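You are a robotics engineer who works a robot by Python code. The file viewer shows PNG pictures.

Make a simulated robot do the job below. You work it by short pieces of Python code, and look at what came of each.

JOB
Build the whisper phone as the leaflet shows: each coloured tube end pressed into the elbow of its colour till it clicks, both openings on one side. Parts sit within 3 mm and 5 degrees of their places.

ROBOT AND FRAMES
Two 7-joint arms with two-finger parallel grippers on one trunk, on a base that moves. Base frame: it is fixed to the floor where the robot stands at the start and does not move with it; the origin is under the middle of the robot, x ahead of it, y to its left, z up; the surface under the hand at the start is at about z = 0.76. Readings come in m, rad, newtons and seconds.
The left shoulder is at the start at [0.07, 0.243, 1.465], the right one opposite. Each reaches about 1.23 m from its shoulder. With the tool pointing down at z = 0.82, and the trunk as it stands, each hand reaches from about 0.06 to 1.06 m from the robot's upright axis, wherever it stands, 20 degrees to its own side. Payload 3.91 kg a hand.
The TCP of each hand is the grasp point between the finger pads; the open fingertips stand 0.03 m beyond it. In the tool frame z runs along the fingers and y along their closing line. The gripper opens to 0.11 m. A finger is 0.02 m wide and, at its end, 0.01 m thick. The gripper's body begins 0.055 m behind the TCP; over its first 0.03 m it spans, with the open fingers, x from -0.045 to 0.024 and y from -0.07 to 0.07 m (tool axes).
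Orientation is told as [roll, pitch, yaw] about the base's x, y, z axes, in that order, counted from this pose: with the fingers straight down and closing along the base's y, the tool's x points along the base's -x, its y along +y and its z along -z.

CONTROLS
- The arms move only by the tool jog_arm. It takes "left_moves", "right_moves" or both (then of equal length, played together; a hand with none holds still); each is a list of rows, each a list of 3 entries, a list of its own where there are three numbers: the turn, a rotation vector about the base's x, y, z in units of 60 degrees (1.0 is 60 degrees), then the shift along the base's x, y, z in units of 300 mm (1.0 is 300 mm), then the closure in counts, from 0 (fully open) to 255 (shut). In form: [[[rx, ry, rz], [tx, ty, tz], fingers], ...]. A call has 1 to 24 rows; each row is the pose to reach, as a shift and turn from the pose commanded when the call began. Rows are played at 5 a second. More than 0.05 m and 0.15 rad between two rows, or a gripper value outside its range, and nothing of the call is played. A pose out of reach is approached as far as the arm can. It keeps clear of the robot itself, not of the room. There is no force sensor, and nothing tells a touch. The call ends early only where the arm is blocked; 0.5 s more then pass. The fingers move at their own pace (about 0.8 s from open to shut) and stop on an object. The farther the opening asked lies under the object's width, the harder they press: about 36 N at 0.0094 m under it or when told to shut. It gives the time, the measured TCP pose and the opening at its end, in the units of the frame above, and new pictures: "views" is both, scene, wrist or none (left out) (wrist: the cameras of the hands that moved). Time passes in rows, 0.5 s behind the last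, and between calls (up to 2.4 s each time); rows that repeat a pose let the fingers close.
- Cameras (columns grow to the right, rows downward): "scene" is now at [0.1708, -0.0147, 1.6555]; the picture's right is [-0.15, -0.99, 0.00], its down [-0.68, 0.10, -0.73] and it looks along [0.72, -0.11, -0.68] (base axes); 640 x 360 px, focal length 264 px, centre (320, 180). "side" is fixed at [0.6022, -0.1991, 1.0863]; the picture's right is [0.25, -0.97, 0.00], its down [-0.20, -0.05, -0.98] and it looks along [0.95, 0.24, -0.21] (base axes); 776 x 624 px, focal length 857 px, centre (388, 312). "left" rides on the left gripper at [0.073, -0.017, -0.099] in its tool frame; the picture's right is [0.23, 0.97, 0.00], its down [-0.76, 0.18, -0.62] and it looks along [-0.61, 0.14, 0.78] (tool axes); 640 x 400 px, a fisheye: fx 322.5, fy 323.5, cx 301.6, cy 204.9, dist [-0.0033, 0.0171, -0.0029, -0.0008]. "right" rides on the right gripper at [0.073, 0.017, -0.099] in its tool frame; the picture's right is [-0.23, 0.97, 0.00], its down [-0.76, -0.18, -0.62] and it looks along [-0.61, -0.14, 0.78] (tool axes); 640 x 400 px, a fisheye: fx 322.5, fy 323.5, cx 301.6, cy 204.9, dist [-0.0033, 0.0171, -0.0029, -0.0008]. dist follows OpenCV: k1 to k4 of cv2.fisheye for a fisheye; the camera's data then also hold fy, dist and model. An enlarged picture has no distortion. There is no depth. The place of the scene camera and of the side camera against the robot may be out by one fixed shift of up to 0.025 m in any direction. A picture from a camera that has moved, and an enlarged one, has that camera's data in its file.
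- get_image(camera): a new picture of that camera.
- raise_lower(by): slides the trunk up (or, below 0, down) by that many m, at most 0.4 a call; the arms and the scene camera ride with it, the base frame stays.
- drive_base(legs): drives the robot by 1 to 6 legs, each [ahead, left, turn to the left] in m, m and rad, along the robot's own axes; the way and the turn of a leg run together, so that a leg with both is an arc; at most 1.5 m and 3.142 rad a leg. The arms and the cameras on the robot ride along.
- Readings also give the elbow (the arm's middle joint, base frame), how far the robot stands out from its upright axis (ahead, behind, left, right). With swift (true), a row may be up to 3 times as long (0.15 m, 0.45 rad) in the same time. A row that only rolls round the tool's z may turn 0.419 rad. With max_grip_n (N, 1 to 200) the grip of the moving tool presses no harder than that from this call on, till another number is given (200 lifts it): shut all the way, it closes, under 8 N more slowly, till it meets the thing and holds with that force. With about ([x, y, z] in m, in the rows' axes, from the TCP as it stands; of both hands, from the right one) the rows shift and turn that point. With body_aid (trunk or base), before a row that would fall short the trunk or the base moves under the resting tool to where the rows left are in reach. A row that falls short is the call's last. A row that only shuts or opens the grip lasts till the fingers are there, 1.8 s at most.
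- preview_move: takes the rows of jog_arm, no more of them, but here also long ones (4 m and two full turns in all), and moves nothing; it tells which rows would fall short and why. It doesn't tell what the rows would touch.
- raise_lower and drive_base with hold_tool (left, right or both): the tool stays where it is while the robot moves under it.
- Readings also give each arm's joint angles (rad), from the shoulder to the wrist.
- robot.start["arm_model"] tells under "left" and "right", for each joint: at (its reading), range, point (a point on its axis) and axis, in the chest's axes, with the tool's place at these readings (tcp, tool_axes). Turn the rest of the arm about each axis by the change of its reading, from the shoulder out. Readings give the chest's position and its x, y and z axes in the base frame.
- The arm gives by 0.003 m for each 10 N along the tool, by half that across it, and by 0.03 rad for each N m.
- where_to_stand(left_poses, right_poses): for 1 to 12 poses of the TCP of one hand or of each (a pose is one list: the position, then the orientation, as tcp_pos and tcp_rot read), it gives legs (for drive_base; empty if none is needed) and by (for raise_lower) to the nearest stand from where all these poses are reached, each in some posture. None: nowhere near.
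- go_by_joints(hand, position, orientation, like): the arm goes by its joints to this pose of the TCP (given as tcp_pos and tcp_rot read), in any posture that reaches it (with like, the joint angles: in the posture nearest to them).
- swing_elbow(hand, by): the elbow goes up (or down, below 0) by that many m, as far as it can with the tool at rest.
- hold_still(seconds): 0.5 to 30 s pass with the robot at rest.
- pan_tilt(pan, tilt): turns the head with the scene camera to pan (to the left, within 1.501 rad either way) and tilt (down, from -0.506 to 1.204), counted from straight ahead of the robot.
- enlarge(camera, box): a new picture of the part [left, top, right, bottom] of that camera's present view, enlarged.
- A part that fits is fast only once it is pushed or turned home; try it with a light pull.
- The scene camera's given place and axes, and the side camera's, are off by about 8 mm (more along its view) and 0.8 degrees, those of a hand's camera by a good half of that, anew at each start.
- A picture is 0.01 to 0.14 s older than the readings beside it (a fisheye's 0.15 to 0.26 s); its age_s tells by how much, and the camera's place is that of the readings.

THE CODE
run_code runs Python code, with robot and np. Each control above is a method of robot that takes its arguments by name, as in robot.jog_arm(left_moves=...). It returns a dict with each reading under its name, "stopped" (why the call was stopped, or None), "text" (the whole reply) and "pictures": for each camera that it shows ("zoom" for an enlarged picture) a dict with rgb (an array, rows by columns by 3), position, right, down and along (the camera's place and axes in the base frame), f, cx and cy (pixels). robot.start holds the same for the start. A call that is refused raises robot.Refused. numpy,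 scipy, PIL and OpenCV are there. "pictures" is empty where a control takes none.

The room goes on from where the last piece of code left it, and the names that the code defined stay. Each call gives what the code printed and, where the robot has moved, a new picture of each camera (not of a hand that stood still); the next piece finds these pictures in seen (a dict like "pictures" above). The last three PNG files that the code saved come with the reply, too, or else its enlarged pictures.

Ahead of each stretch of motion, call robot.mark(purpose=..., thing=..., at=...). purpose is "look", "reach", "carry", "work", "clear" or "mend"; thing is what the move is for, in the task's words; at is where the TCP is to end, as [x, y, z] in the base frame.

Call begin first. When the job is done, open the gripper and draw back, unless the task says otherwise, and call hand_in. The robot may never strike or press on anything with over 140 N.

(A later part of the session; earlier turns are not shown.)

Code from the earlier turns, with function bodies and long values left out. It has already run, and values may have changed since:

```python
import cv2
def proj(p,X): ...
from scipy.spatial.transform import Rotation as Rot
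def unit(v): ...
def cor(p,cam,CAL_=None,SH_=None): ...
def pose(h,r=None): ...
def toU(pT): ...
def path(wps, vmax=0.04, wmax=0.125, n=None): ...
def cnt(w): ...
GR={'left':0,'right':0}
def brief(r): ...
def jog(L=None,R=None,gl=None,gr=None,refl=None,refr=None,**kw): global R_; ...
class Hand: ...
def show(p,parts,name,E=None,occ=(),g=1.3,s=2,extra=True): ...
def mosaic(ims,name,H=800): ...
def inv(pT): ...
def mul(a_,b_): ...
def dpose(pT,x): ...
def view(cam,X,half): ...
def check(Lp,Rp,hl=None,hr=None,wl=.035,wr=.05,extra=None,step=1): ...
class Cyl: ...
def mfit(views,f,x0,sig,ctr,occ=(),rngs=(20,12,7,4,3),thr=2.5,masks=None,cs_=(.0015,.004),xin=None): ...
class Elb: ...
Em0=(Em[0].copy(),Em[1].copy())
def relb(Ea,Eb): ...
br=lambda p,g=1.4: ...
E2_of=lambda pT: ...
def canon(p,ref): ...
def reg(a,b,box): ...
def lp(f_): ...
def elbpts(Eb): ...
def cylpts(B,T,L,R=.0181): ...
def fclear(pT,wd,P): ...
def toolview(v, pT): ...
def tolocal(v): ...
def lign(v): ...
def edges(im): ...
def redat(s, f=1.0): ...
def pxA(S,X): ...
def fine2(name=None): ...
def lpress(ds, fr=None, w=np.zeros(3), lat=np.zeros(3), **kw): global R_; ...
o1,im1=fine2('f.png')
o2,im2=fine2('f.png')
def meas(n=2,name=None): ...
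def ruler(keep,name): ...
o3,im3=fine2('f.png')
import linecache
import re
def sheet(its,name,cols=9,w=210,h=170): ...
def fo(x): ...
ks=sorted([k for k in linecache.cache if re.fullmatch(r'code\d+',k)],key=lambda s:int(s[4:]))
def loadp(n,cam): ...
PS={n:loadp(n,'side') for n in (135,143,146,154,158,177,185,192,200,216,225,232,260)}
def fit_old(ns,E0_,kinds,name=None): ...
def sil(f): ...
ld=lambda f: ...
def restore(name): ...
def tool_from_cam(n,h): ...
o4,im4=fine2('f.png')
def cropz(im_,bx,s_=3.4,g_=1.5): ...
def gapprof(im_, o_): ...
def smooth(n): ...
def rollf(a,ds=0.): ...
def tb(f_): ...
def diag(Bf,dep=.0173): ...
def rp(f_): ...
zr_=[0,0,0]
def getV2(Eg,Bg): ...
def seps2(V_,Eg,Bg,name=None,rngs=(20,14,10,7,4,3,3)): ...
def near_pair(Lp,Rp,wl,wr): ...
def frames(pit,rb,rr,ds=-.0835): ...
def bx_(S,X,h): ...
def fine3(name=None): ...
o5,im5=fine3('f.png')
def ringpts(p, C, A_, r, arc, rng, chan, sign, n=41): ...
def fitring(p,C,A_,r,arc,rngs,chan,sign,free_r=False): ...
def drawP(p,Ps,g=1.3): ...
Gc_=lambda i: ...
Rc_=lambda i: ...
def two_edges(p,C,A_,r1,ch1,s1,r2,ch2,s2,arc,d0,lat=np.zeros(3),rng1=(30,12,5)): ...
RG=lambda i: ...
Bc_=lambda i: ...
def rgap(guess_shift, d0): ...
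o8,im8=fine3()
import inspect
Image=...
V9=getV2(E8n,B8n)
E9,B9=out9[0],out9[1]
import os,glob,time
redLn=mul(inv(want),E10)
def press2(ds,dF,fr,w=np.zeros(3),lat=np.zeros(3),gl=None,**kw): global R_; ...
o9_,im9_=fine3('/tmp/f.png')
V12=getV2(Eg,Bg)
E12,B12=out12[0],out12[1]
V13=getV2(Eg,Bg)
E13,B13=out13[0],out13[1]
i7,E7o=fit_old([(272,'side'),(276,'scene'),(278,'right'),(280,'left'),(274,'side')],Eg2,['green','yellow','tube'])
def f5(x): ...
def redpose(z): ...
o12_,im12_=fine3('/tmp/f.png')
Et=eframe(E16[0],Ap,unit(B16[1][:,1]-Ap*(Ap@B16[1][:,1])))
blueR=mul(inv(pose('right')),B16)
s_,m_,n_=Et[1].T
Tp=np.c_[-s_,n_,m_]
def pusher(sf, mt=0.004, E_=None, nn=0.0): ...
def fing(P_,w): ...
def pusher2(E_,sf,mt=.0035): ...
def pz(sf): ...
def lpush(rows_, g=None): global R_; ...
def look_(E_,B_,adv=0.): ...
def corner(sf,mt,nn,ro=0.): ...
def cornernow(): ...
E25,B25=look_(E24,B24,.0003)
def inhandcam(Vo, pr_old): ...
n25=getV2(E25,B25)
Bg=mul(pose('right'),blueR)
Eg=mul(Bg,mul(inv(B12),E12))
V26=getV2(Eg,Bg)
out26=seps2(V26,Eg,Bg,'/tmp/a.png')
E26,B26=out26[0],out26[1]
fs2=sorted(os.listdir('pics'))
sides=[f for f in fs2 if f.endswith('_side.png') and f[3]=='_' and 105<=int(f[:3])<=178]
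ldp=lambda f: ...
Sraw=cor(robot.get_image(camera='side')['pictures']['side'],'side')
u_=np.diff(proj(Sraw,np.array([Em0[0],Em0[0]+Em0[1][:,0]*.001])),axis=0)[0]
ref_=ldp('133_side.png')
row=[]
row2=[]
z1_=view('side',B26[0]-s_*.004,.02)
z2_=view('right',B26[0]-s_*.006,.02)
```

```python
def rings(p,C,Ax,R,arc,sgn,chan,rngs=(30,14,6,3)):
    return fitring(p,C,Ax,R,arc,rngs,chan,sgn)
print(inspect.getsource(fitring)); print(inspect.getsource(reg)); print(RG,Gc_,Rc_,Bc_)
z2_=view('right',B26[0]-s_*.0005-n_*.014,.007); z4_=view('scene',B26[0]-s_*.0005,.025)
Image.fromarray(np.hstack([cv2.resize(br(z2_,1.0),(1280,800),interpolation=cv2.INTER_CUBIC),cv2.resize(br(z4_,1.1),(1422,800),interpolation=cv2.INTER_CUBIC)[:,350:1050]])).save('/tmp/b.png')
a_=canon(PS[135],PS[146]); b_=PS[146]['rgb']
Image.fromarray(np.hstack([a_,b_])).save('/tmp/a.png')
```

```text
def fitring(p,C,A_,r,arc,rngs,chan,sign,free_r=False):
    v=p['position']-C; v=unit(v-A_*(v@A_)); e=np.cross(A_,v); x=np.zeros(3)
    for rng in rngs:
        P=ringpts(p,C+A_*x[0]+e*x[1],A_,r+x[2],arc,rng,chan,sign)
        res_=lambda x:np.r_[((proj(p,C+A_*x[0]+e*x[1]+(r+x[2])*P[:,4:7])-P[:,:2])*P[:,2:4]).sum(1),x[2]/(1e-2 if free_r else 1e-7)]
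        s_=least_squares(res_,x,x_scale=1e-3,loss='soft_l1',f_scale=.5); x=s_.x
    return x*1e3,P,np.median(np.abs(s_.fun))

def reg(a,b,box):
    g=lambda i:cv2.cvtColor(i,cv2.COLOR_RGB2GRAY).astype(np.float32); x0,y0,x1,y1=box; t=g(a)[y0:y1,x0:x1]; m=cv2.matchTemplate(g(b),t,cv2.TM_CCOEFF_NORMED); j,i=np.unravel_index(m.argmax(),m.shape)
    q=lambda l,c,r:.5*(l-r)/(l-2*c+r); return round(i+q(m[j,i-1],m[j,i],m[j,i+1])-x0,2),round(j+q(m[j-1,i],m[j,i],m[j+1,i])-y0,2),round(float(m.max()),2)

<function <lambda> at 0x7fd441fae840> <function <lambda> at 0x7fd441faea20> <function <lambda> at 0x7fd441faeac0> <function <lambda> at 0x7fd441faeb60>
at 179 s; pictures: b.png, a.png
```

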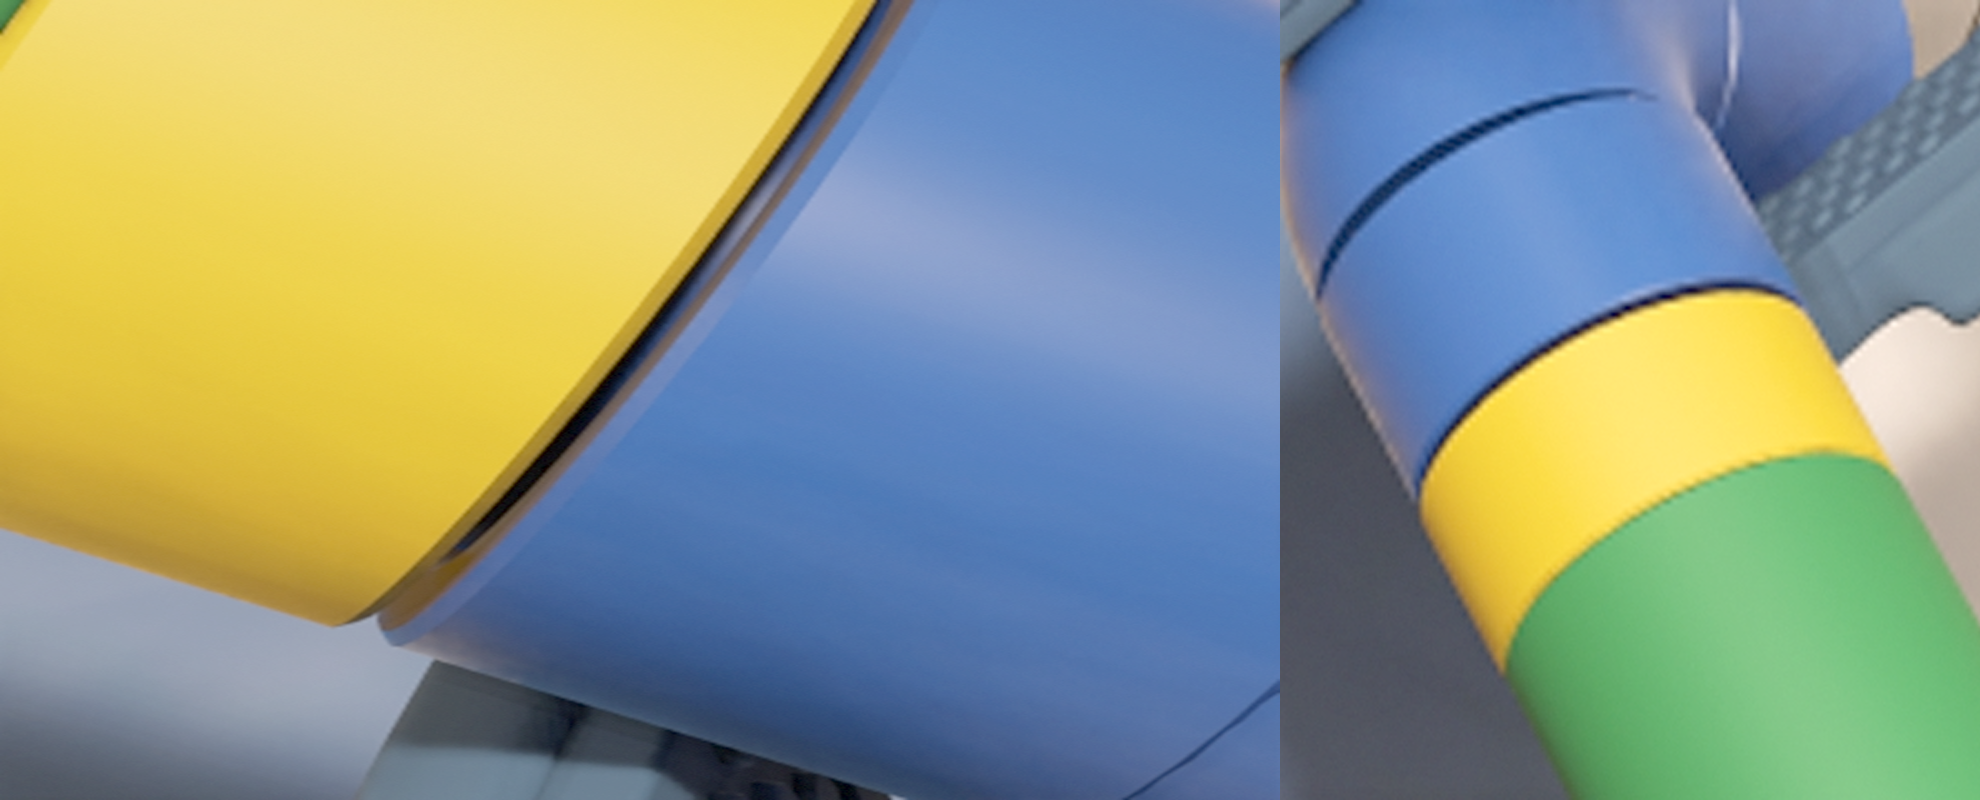

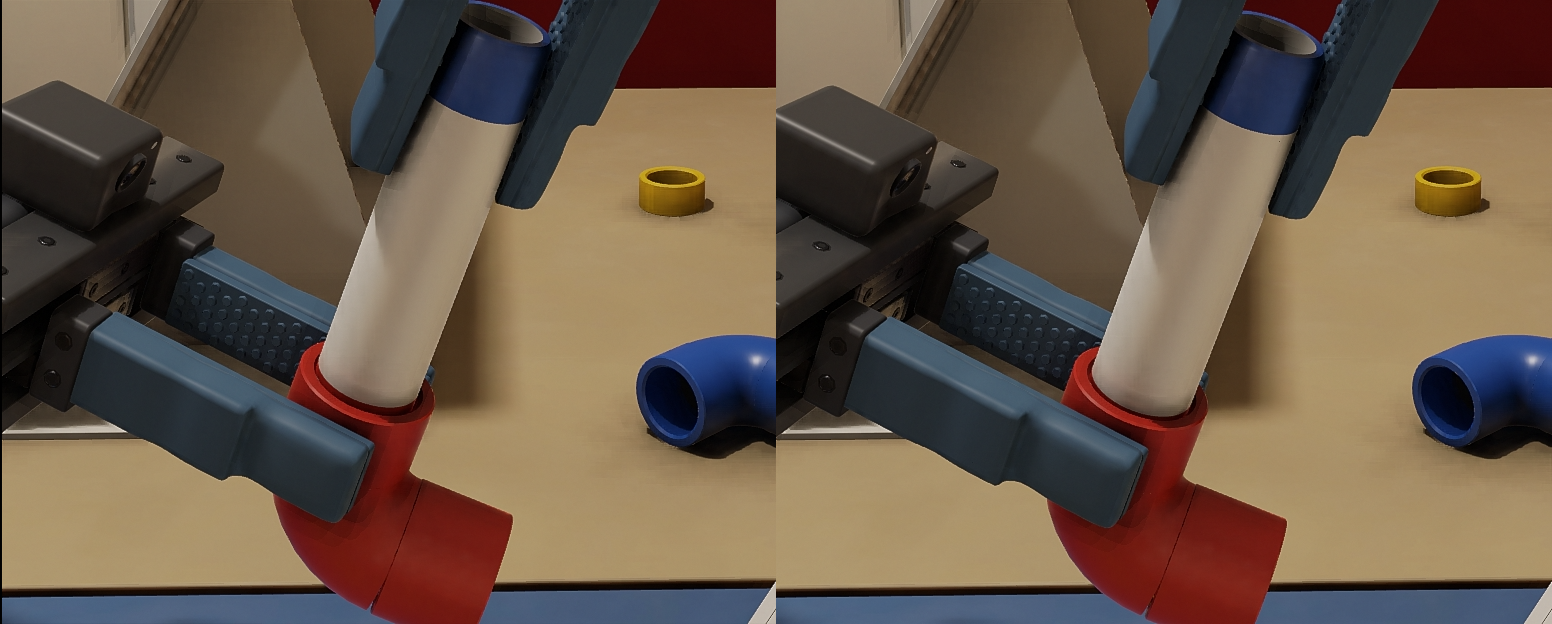

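```python
G26=out26[3][1]; Y26=out26[3][2]
print('green',(Et[1].T@(G26.B-Et[0])*1e3).round(2),(Et[1].T@(G26.B+G26.a*G26.L-Et[0])*1e3).round(2),'yellow',(Et[1].T@(Y26.B-Et[0])*1e3).round(2),(Et[1].T@(Y26.B+Y26.a*Y26.L-Et[0])*1e3).round(2),'blue',(Et[1].T@(B26[0]-Et[0])*1e3).round(2))
def ongreen(sv,mv=-.019,nv=.0006,tilt=0.):
    T_=Rot.from_rotvec(n_*np.radians(tilt)).as_matrix()@Tp; c_=Et[0]+s_*sv+n_*nv
    return (c_+T_[:,2]*mv,T_)
for sv in(.02,.03,.045,.06):
    for tl in(0,-15):
        print(sv,tl,end=' '); check([toU(ongreen(sv,tilt=tl))],None,wl=.05)
```

```text
green [1.02 0.43 0.7 ] [63.82  0.3   0.67] yellow [63.62  0.28  0.74] [80.82  0.09  0.4 ] blue [81.67  0.03 -0.03]
0.02 0 0 [ 0.937 -0.277  0.931] [ 0.974 -0.368  0.926] LR 51 Lroom 98 Rroom 60 sw 13 111 mg 0.45 0.57 q6L -1.04 
0.02 -15 0 [ 0.933 -0.274  0.931] [ 0.974 -0.368  0.926] LR 50 Lroom 122 Rroom 60 sw 4 111 mg 0.41 0.57 q6L -0.96 
0.03 0 0 [ 0.944 -0.284  0.931] [ 0.974 -0.368  0.926] LR 44 Lroom 88 Rroom 60 sw 14 111 mg 0.45 0.57 q6L -1.04 
0.03 -15 0 [ 0.94  -0.281  0.931] [ 0.974 -0.368  0.926] LR 44 Lroom 121 Rroom 60 sw 5 111 mg 0.41 0.57 q6L -0.95 
0.045 0 0 [ 0.954 -0.295  0.93 ] [ 0.974 -0.368  0.926] LR 31 Lroom 74 Rroom 60 sw 15 111 mg 0.45 0.57 q6L -1.04 
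0.045 -15 0 [ 0.95  -0.292  0.93 ] [ 0.974 -0.368  0.926] LR 31 Lroom 109 Rroom 60 sw 6 111 mg 0.41 0.57 q6L -0.95 
0.06 0 0 [ 0.964 -0.306  0.929] [ 0.974 -0.368  0.926] LR 20 Lroom 60 Rroom 60 sw 16 111 mg 0.44 0.57 q6L -1.04 
0.06 -15 0 [ 0.961 -0.303  0.929] [ 0.974 -0.368  0.926] LR 19 Lroom 97 Rroom 60 sw 7 111 mg 0.41 0.57 q6L -0.95 
at 179 s; pictures: none, as the robot has not moved
```

```python
pl=pose('left'); tg=ongreen(.028,nv=.0007)
Lp_=[pl,pl]+path([pl,(tg[0]-s_*.06+n_*.0005,tg[1]),tg],vmax=.022)+[tg]
Ered=E2_of(E26); print([round(float(fing(P_,.054)),1) for P_ in Lp_])
robot.mark(purpose='mend',thing='green sleeve and yellow ring (slid clear of the red elbow)',at=[float(x) for x in tg[0]+s_*.0025])
r=jog(L=Lp_,gl=cnt(.054))
print((Et[1].T@(pose('left')[0]-tg[0])*1e3).round(2))
er=Et[1].T@(tg[0]-pose('left')[0]); cr_=Et[1]@np.array([0,0,er[2]])
R_=robot.jog_arm(left_moves=[[zr_,(cr_/.3).tolist(),cnt(.054)],[zr_,(cr_/.3).tolist(),255]]+[[zr_,((cr_+s_*d)/.3).tolist(),255] for d in(0,.001,.002,.003,.003,.003)],max_grip_n=6); GR['left']=255; brief(R_)
o_,im_=fine3('/tmp/f.png')
z1_=view('side',B26[0]-s_*.004,.02); z2_=view('right',B26[0]-s_*.006,.02)
Image.fromarray(np.hstack([cv2.resize(br(z1_,1.5),(995,800),interpolation=cv2.INTER_CUBIC),cv2.resize(br(z2_,1.2),(1280,800),interpolation=cv2.INTER_CUBIC)[:,150:1130]])).save('/tmp/b.png')
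```

```text
[14.0, 14.0, 9.8, 8.5, 8.2, 8.2, 9.7, 16.0, 16.0]
left err mm [-0.6574  0.5425 -0.8374] deg [-0.3  -0.21 -0.11]
t 181.8 stopped None
left uvz [ 0.9417 -0.2822  0.9299] rot [-0.945, 0.041, -0.561] w 0.0536 q [0.176, 0.056, -0.991, 1.819, 0.688, -1.047, 1.012] elb [1.1933 0.298  0.9348]
right uvz [ 0.9742 -0.3683  0.9265] rot [0.494, 0.446, -1.256] w 0.0414 q [1.061, 1.3, -1.791, 1.967, 1.878, -0.63, 1.056] elb [ 0.4817 -0.3998  1.3725]
[-0.81  0.59  0.65]
t 185.2 stopped None
left uvz [ 0.9435 -0.2836  0.9294] rot [-0.941, 0.047, -0.567] w 0.0352 q [0.182, 0.056, -0.988, 1.815, 0.696, -1.054, 1.012] elb [1.1963 0.2931 0.9396]
right uvz [ 0.9753 -0.3686  0.9261] rot [0.496, 0.445, -1.259] w 0.0414 q [1.061, 1.299, -1.791, 1.967, 1.876, -0.625, 1.059] elb [ 0.4817 -0.3998  1.3725]
{'red': (-3.43, -1.29, 0.72), 'lfinger': (-3.43, -1.29, 0.72), 'blue': (0.31, -0.35, 1.0), 'rfinger': (0.05, -0.02, 0.99)}
at 185 s; pictures: scene, left, side, f.png, b.png
```

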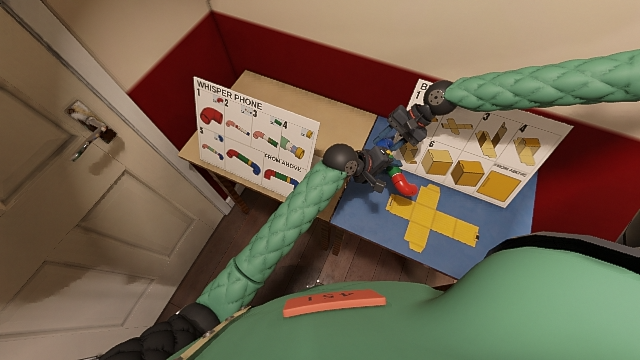

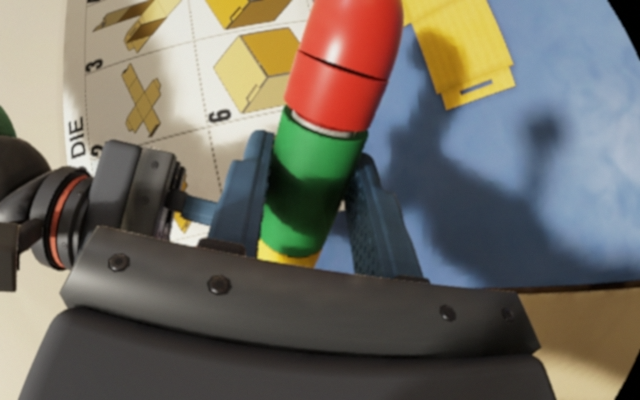

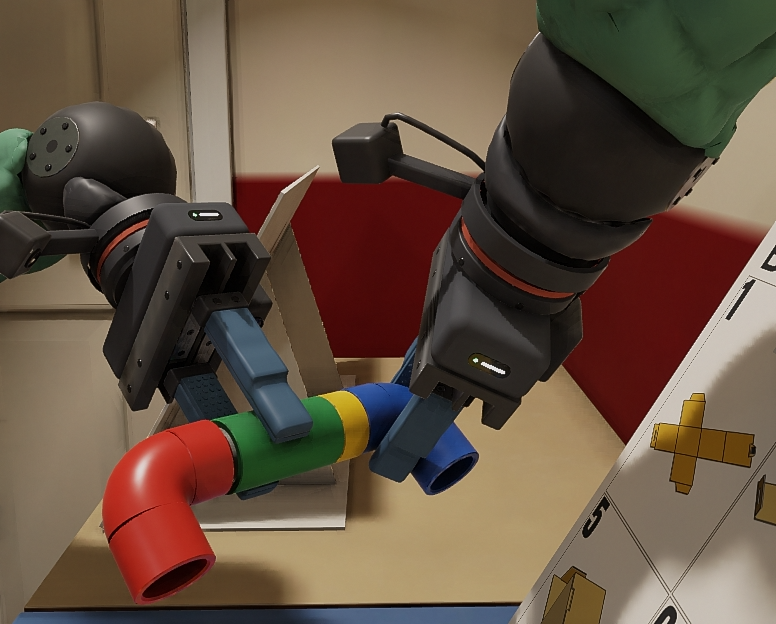

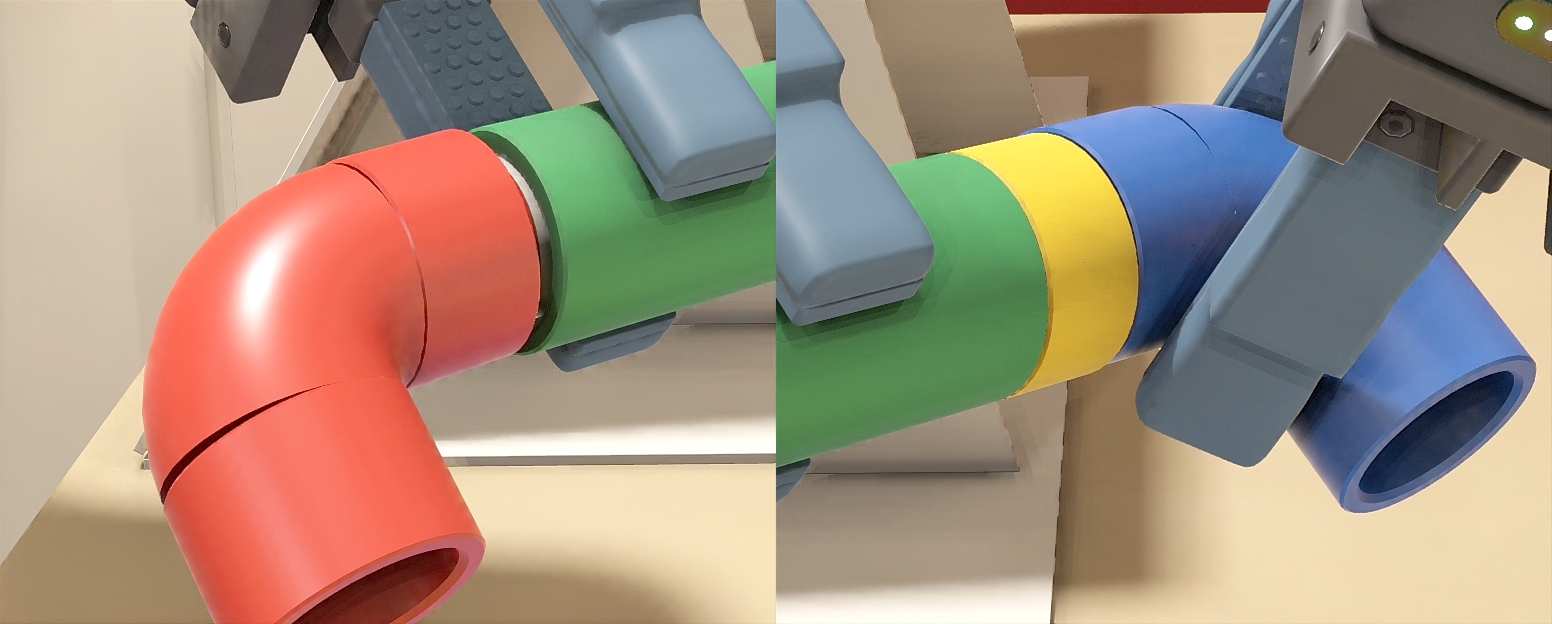

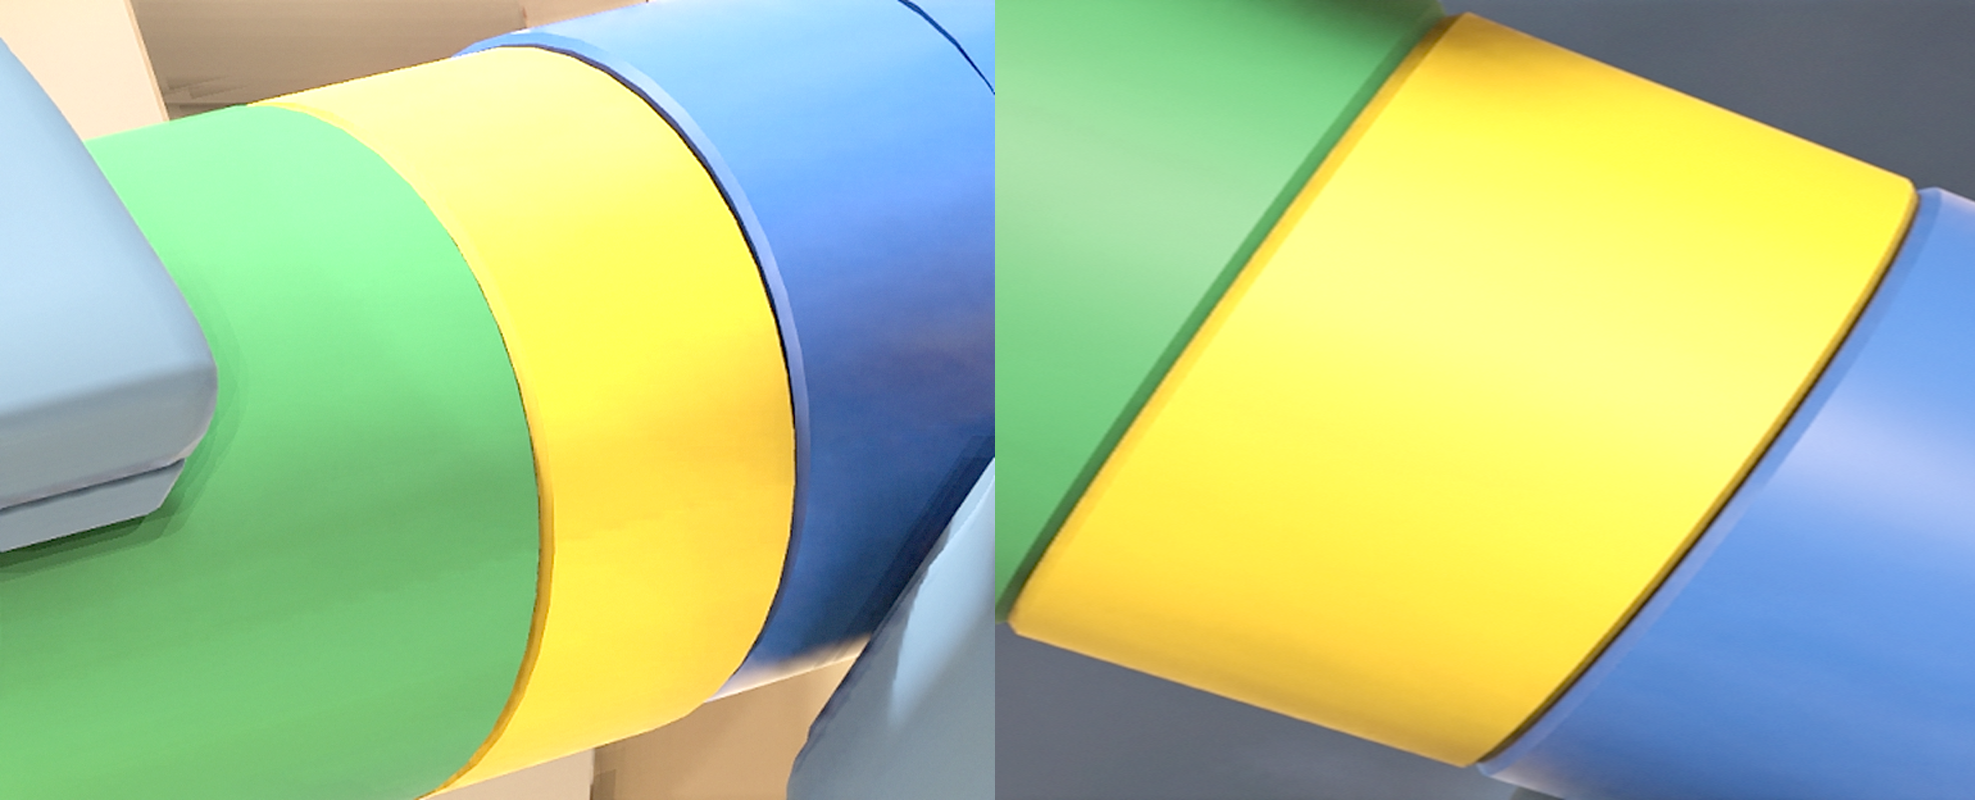

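```python
sides=[f for f in fs2 if f.endswith('_side.png') and f[3]=='_' and 292<=int(f[:3])<=470]
ref_=ldp('294_side.png')
Image.fromarray(np.hstack([ref_,ldp(sides[4])])).save('/tmp/a.png'); print(sides)
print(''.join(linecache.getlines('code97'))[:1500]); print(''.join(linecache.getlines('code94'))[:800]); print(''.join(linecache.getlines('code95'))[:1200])
```

```text
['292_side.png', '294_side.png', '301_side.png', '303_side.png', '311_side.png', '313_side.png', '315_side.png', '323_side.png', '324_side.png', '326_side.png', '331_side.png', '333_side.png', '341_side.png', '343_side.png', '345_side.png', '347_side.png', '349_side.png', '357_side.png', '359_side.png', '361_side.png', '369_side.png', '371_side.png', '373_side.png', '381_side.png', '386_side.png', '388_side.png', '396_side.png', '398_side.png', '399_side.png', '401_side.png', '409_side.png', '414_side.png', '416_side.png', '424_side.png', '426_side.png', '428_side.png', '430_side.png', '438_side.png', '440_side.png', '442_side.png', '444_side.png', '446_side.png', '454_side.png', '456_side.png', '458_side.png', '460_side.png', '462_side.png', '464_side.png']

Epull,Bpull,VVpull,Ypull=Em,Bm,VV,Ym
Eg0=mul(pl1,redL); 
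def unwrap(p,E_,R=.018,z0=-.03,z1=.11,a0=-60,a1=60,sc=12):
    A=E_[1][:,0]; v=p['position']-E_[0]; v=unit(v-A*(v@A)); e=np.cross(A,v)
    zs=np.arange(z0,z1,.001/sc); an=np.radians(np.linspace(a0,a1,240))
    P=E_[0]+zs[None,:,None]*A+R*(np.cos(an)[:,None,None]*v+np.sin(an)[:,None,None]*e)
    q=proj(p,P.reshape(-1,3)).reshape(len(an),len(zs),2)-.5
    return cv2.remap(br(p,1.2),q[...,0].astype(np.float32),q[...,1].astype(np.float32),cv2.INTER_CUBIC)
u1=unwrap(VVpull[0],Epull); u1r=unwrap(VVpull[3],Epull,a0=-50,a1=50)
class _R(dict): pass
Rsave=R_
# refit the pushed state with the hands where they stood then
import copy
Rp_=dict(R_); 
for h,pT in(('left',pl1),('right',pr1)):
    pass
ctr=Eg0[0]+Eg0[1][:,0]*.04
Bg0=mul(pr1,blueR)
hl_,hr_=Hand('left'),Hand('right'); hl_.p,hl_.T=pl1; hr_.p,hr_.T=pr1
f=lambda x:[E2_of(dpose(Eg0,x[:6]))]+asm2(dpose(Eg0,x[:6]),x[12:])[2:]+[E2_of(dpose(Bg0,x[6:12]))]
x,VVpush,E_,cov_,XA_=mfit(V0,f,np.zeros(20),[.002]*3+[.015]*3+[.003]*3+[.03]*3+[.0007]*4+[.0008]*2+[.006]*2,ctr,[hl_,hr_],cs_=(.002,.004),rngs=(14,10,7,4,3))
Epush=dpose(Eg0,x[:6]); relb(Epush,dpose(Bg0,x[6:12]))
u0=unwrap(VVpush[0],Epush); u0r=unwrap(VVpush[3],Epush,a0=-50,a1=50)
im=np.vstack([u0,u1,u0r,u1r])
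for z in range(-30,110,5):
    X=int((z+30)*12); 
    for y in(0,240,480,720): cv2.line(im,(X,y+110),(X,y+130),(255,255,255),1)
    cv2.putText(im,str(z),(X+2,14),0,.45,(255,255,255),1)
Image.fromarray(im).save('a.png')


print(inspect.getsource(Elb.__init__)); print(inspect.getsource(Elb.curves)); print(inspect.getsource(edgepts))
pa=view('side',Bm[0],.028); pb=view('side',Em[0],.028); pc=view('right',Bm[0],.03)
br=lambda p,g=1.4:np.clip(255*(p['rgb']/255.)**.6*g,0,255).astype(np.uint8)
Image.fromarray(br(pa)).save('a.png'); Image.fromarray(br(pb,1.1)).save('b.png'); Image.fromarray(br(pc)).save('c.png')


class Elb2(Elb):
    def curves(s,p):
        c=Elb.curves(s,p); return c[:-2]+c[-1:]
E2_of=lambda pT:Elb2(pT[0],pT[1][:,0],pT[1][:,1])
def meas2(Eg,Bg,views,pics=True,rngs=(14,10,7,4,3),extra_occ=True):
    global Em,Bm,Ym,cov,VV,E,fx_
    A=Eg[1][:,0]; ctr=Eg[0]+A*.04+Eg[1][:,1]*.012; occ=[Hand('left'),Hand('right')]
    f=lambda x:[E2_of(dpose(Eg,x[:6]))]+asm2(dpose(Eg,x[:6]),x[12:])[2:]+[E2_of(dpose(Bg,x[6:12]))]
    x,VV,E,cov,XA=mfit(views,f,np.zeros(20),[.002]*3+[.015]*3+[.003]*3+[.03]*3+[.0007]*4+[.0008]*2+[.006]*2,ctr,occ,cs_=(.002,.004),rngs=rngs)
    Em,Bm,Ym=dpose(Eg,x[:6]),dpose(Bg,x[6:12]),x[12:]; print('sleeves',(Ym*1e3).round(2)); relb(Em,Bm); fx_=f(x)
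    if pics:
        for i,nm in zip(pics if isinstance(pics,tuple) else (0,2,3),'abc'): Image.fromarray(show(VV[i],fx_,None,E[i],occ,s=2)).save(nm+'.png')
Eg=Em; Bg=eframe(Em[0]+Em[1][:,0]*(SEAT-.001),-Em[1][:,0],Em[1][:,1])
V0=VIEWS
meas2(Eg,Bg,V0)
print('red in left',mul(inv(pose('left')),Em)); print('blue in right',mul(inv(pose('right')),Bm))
at 185 s; pictures: a.png
```

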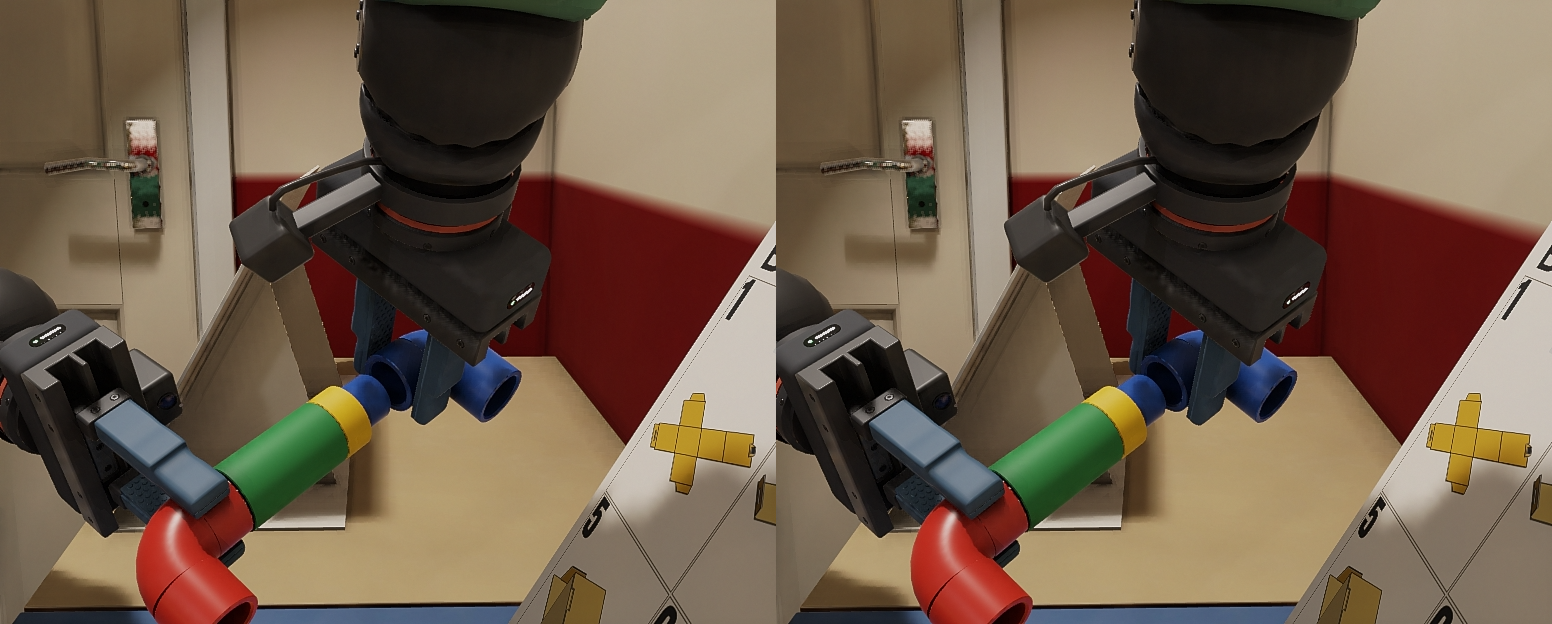

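```python
A7=E7o[1][:,0]
def pxv(X): return np.diff(proj(Sraw,np.array([X,X+A7*.001])),axis=0)[0]
uL=pxv(E7o[0]-A7*.015); uR=pxv(E7o[0]+A7*.10)
refL=ldp('294_side.png'); last=None
zoomsA=[f for f in fs2 if f.endswith('.png') and f[3]=='_' and 318<=int(f[:3])<=400]
refR=ldp('333_side.png')
for f in [f for f in fs2 if f.endswith('_side.png') and f[3]=='_' and 292<=int(f[:3])<=640]:
    im_=ldp(f); dL=np.array(reg(refL,im_,(165,450,232,520))); dR=np.array(reg(refR,im_,(395,380,450,445))); dB=np.array(reg(refR,im_,(450,385,510,440)))
    o__=(round(float(dL[:2]@uL/(uL@uL)),1),round(float(dR[:2]@uR/(uR@uR)),1),round(float(dB[:2]@uR/(uR@uR)),1))
    if o__!=last: print(f,o__,dL[2],dR[2],dB[2])
    last=o__
its=[(f[:-4],ldp(f)) for f in zoomsA if 'zoom' in f]
sheet(its,'/tmp/s1.png',cols=8,w=240,h=190)
```

```text
292_side.png (0.0, 26.6, 24.8) 1.0 0.97 0.98
301_side.png (-0.6, 26.3, 24.8) 0.99 0.97 0.99
313_side.png (-2.7, -5.1, -4.6) 0.97 0.97 0.99
331_side.png (0.1, -0.0, 0.0) 0.98 1.0 1.0
347_side.png (0.0, 1.3, 1.4) 0.97 1.0 1.0
359_side.png (-6.4, -8.8, -8.1) 0.97 0.98 0.99
371_side.png (0.2, -0.1, -0.3) 0.97 0.98 0.99
386_side.png (-0.2, 2.5, 2.5) 0.9 0.99 0.99
414_side.png (-3.4, -5.2, -4.3) 0.97 0.98 0.99
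416_side.png (-3.4, -5.1, -4.3) 0.97 0.98 0.99
424_side.png (-3.4, -5.2, -4.3) 0.97 0.98 0.99
428_side.png (-0.5, 1.4, 1.4) 0.98 0.98 0.99
444_side.png (-0.7, -0.3, 0.3) 0.98 0.97 0.99
462_side.png (-9.5, -10.4, -9.6) 0.96 0.94 0.98
480_side.png (-2.4, -3.8, -2.9) 0.97 0.95 0.99
482_side.png (-2.4, -3.7, -2.9) 0.97 0.95 0.99
490_side.png (-2.4, -3.8, -2.9) 0.97 0.95 0.99
492_side.png (-2.4, -3.7, -2.9) 0.97 0.95 0.99
497_side.png (-2.4, -3.8, -2.9) 0.97 0.95 0.99
499_side.png (-2.4, -3.7, -2.9) 0.97 0.95 0.99
502_side.png (-1.4, -1.5, -0.7) 0.98 0.95 0.99
510_side.png (-1.2, -0.6, -0.0) 0.97 0.96 0.99
517_side.png (-1.5, -0.8, -0.0) 0.97 0.96 0.99
521_side.png (-1.5, -0.8, -0.1) 0.97 0.96 0.99
524_side.png (-1.3, 0.8, 1.3) 0.97 0.96 0.99
532_side.png (-1.4, 27.9, 26.6) 0.95 0.97 0.98
534_side.png (-1.4, 27.8, 26.5) 0.95 0.97 0.98
558_side.png (-1.7, 1.2, 2.1) 0.97 0.95 0.99
602_side.png (-1.7, -0.8, 0.0) 0.97 0.95 0.99
607_side.png (-2.0, -1.4, -0.7) 0.96 0.95 0.99
612_side.png (-2.7, -1.9, -1.1) 0.96 0.95 0.99
617_side.png (-3.1, -2.4, -1.2) 0.97 0.94 0.99
622_side.png (-3.6, -3.7, -3.0) 0.97 0.94 0.99
634_side.png (-1.5, -2.2, -1.2) 0.96 0.95 0.99
at 185 s; pictures: s1.png
```

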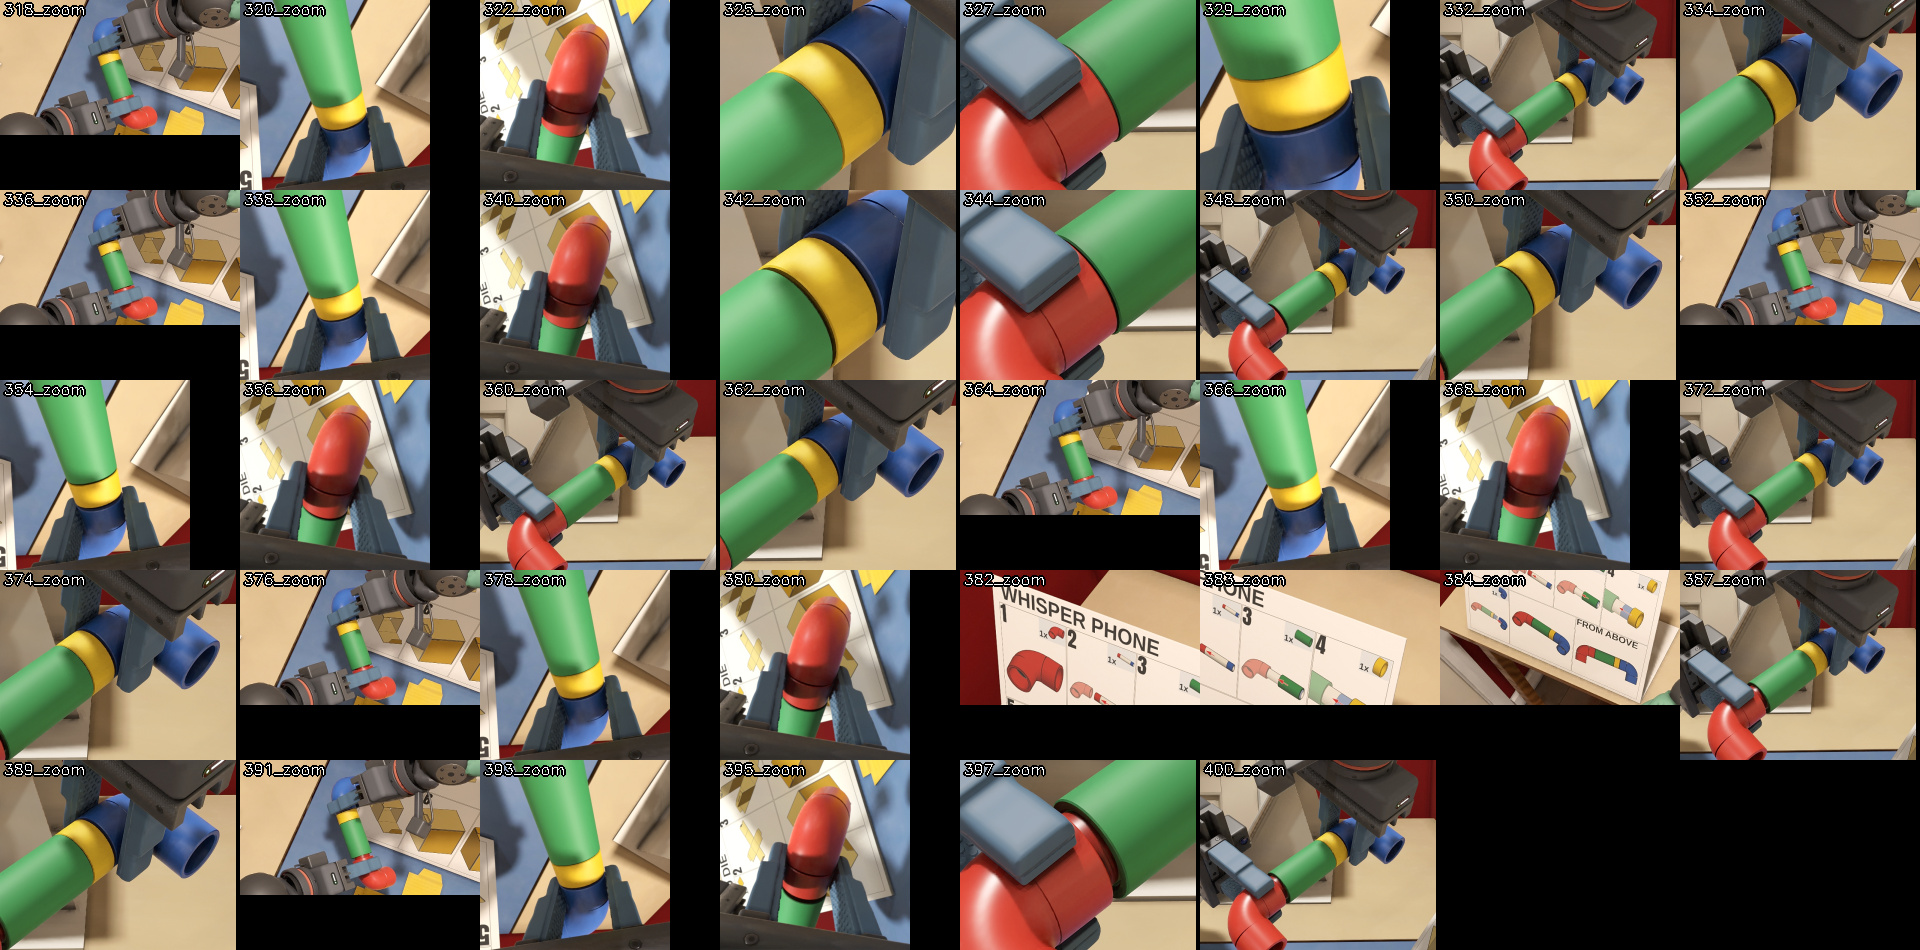

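```python
for k in ks:
    s2_=''.join(linecache.getlines(k)); m2_=re.search(r'(?m)^class Elb\b',s2_)
    if m2_: print(k,s2_[m2_.start():m2_.start()+1500])
```

```text
code32 class Elb:
        d=(X-s.p)@s.T; x,y,z=d[...,0],np.ab
code53 class Elb:
x3,VV,E,cov,xa3=mfit(views,f3_,np.r_[np.zeros(12),ED[:5]],([.003]*3+[.02]*3)*2+[.0005]*5,ctr,occ,rn
at 185 s; pictures: none, as the robot has not moved
```

```python
RIN=.0148
class Elb3(Elb):
    def curves(s,p):
        c=Elb.curves(s,p)[:-2]; R,Rb,l1,l2,Rt,sr=s.d; S1,C,M1,Mo=s.pts(); v=p['position']-Mo; v=unit(v-s.m*(v@s.m)); e=np.cross(s.m,v)
        a=np.radians(np.linspace(100,260,40)); far=Mo-s.m*.0001+(R-.0005)*(np.outer(np.cos(a),v)+np.outer(np.sin(a),e))
        a=np.radians(np.linspace(-60,60,30)); near=Mo+s.m*.00005+RIN*(np.outer(np.cos(a),v)+np.outer(np.sin(a),e))
        return c+[far,near]
E2_old=E2_of
E2_of=lambda pT:Elb3(pT[0],pT[1][:,0],pT[1][:,1])
def seps3(V_,Eg,Bg,hands=None,name=None,rngs=(16,10,7,4,3,3)):
    A_=unit(Bg[0]-Eg[0]); c_=Eg[0]+A_*.04+Eg[1][:,1]*.012; T_=np.c_[A_,Eg[1][:,1:]]; hands=hands or [Hand('left'),Hand('right')]
    def f_(x):
        G=dpose((Bg[0]-A_*.0803,T_),x[12:18]); Y=dpose((Bg[0]-A_*.0175,T_),x[18:24])
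        return [E2_of(dpose(Eg,x[:6])),Cyl(G[0],G[1][:,0],'green'),Cyl(Y[0],Y[1][:,0],'yellow'),E2_of(dpose(Bg,x[6:12]))]
    import io,contextlib
    with contextlib.redirect_stdout(io.StringIO()):
        x,VV_,E_,cov,_=mfit(V_,f_,np.zeros(24),([.003]*3+[.04]*3)*2+([.002]*3+[.02]*3)*2,c_,hands,cs_=(.002,.003),rngs=rngs)
    E1=dpose(Eg,x[:6]); B1=dpose(Bg,x[6:12]); P=f_(x); relb(E1,B1)
    print('   green in red frame',(E1[1].T@(P[1].B-E1[0])*1e3).round(2),np.degrees(E1[1].T@P[1].a)[1:].round(2),'ring top to blue',round((B1[0]-P[2].B-P[2].a*P[2].L)@A_*1e3,2))
    if name: mosaic([show(VV_[i],P,None,E_[i],hands,s=1) for i in(6,1)],name,700)
    return E1,B1,VV_,P
def handsat(V_):
    hs=[]
    for h,i in(('left',5),('right',3)):
        h_=Hand(h); hs.append(h_)
    return hs
hl_=Hand('left'); hl_.p,hl_.T=mul(E12,inv(redLn)); hl_.w=.0344; hr_=Hand('right')
print('straight 29 N'); seps3(V12,E12,B12,[hl_,hr_],'/tmp/a.png')
print('straight 9 N'); seps3(V9,E9,B9,[hl_,hr_])
hl_.w=.047; print('drooped 13'); seps3(V13,E13,B13,[hl_,hr_])
hl_.p,hl_.T=corner(-59.75,9.7,.7,-4.8); hl_.w=.018; print('drooped 26'); seps3(V26,E26,B26,[hl_,hr_],'/tmp/b.png')
hl_.p,hl_.T=corner(-48.6,9.7,1.5,-5); print('pushed 25'); seps3(n25,E25,B25,[hl_,hr_])
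```

```text
straight 29 N
depth mm 21.11  lateral (m,n) mm [-0.19 -1.16]  turn deg (roll,about m,about n) [-0.2   1.11  0.02]
   green in red frame [-0.   -0.1   0.22] [ 0.17 -0.54] ring top to blue 0.18
straight 9 N
depth mm 21.51  lateral (m,n) mm [ 0.3  -1.14]  turn deg (roll,about m,about n) [-0.62  1.38  0.18]
   green in red frame [-0.18  0.09  0.29] [ 0.41 -0.54] ring top to blue -0.03
drooped 13
depth mm 21.15  lateral (m,n) mm [1.71 3.27]  turn deg (roll,about m,about n) [-3.17 -1.5   1.05]
   green in red frame [0.2  0.35 0.75] [1.23 2.26] ring top to blue 0.03
drooped 26
depth mm 20.83  lateral (m,n) mm [1.91 2.57]  turn deg (roll,about m,about n) [-1.81 -1.47  1.1 ]
   green in red frame [0.27 0.17 1.27] [1.68 0.99] ring top to blue 0.2
pushed 25
depth mm 21.31  lateral (m,n) mm [ 0.68 -0.32]  turn deg (roll,about m,about n) [-0.4   0.53  0.4 ]
   green in red frame [0.01 0.09 0.46] [ 0.73 -0.17] ring top to blue 0.02
at 185 s; pictures: a.png, b.png
```

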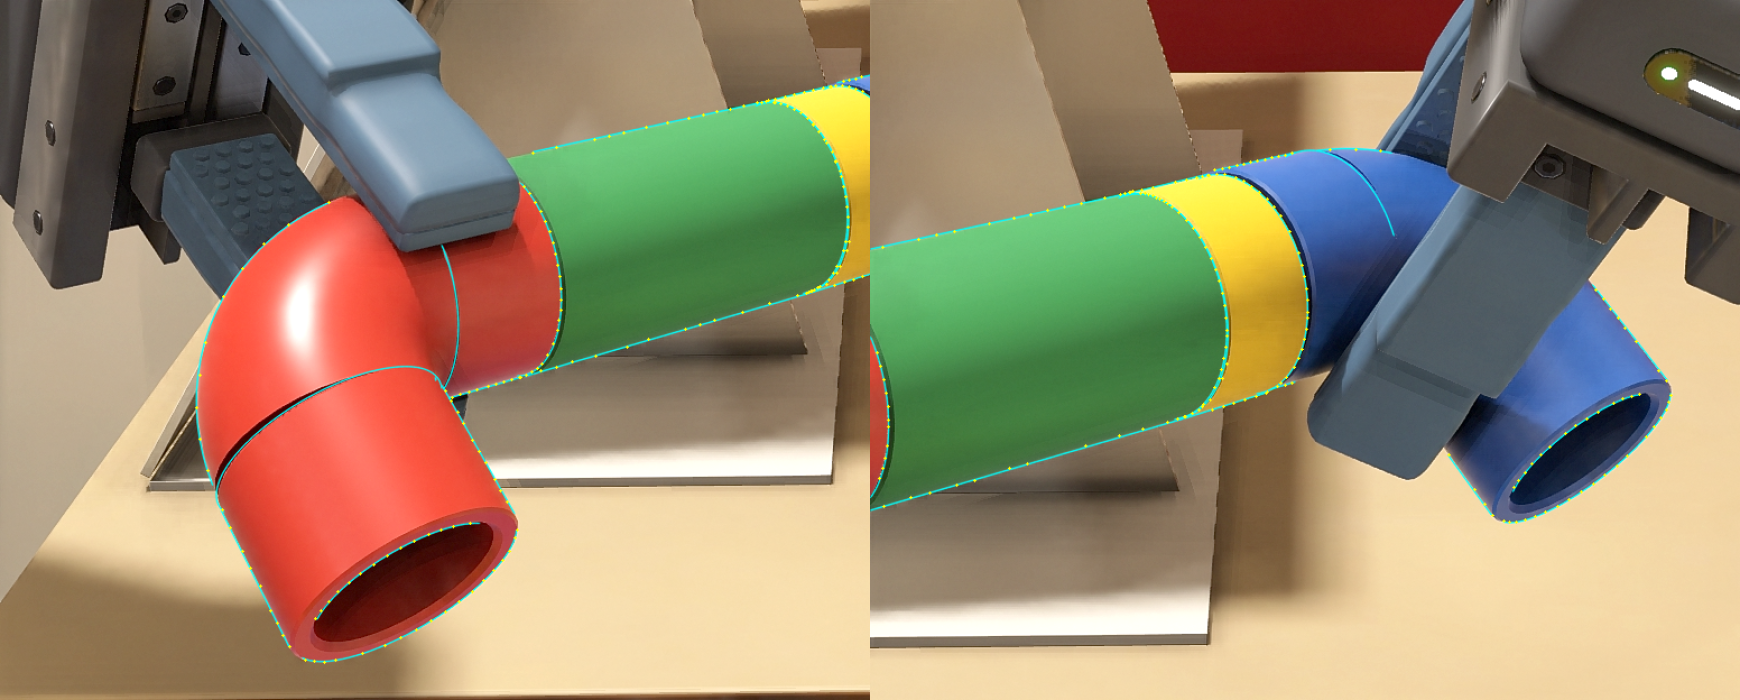

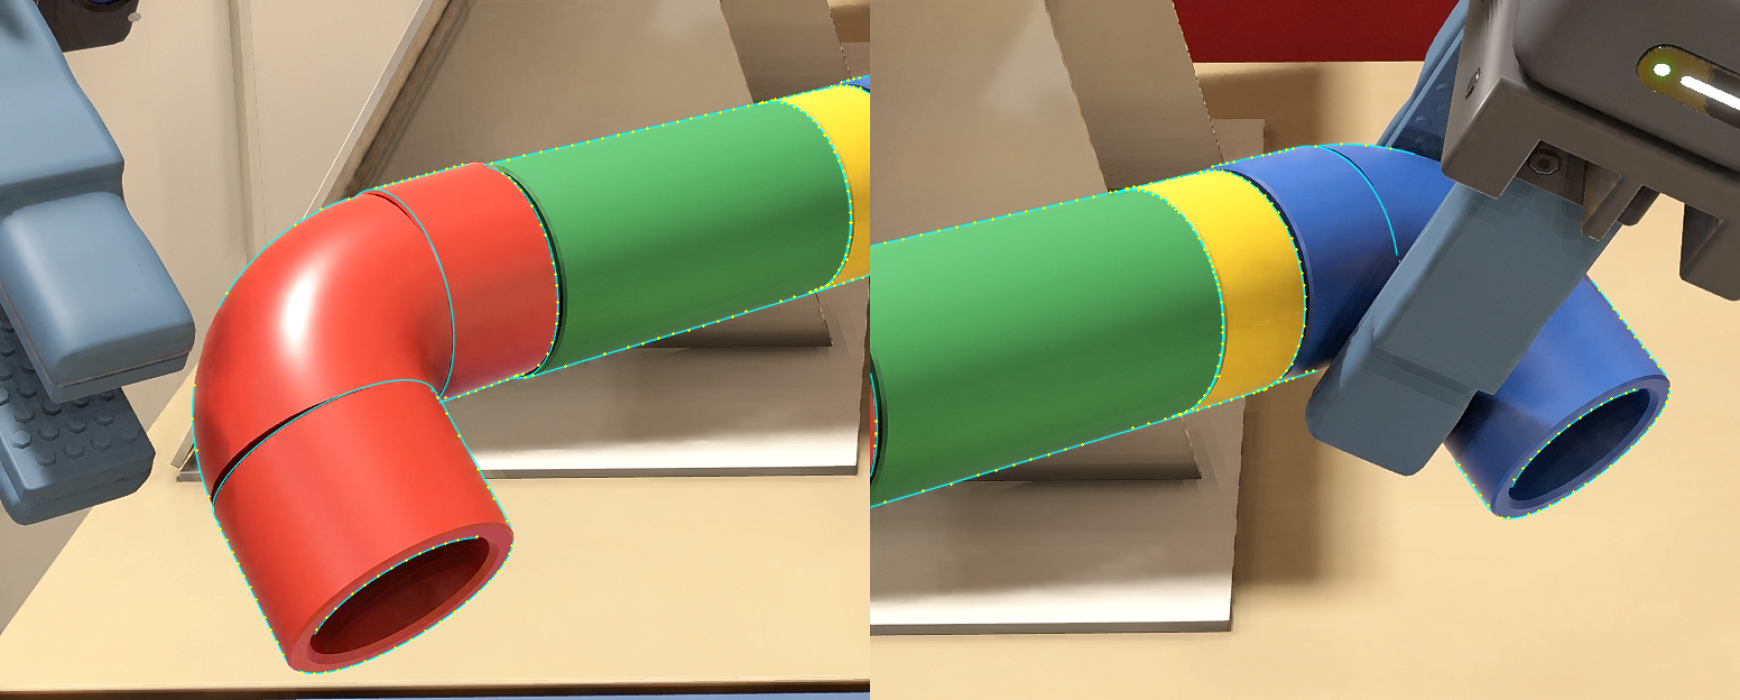

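```python
def lrel(rows_,gs,**kw):
    # rows: (s,m,n) mm from the commanded pose
    global R_
    p_=pose('left')[0]; pb_=pose('right')[0]
    R_=robot.jog_arm(left_moves=[[zr_,(Et[1]@np.array(a_,float)/300).tolist(),int(g_)] for a_,g_ in zip(rows_,gs)],**kw); GR['left']=int(gs[-1])
    print('left moved',(Et[1].T@(pose('left')[0]-p_)*1e3).round(2),'right moved',(Et[1].T@(pose('right')[0]-pb_)*1e3).round(2),R_['clock'],R_['stopped'],R_['left_width'])
VS={}
def look3(E_,B_,key,adv=0.):
    o_,im_=fine3('/tmp/f.png')
    Bg=mul(pose('right'),blueR); Eg=mul(Bg,mul(inv(B_),E_)); Eg=(Eg[0]+s_*adv,Eg[1]); VS[key]=getV2(Eg,Bg)
    out_=seps3(VS[key],Eg,Bg); return out_[0],out_[1]
print(cornernow())
rows_=[(0,0,0),(0,0,0),(-8,0,0),(-28,-.5,-.2),(-54,-1.5,-.4),(-79,-2.2,-.6),(-94,-2.5,-.7),(-98,-2.5,-.7),(-97,-2.5,-.7),(-93,-2.5,-.7),(-89.5,-2.5,-.7),(-87.3,-2.5,-.7),(-86.5,-2.5,-.7),(-86.5,-2.5,-.7),(-86.5,-2.5,-.7)]
gs=[cnt(.052)]*7+[cnt(.028)]*8
robot.mark(purpose='work',thing='red elbow pushed onto the red tube end till it clicks',at=(pose('left')[0]-s_*.083).tolist())
lrel(rows_,gs,max_grip_n=200); print(cornernow())
E27,B27=look3(E26,B26,27,-.001)
```

```text
(array([39.7 , 11.65,  1.9 ]), array([0.19, 0.28, 0.36]))
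left moved [-85.77  -3.22  -1.17] right moved [-0.09  0.28 -0.69] 189.5 None 0.0281
(array([-45.94,   8.38,   0.62]), array([-0.11, -0.04,  0.1 ]))
{'red': (1.34, -1.72, 0.77), 'lfinger': (1.34, -1.72, 0.77), 'blue': (1.01, -0.3, 1.0), 'rfinger': (0.73, 0.01, 0.99)}
depth mm 21.25  lateral (m,n) mm [2.41 1.24]  turn deg (roll,about m,about n) [-1.17  0.13  1.66]
   green in red frame [ 0.83 -0.02  1.45] [ 2.35 -0.39] ring top to blue -0.63
at 190 s; pictures: scene, left, side, f.png
```

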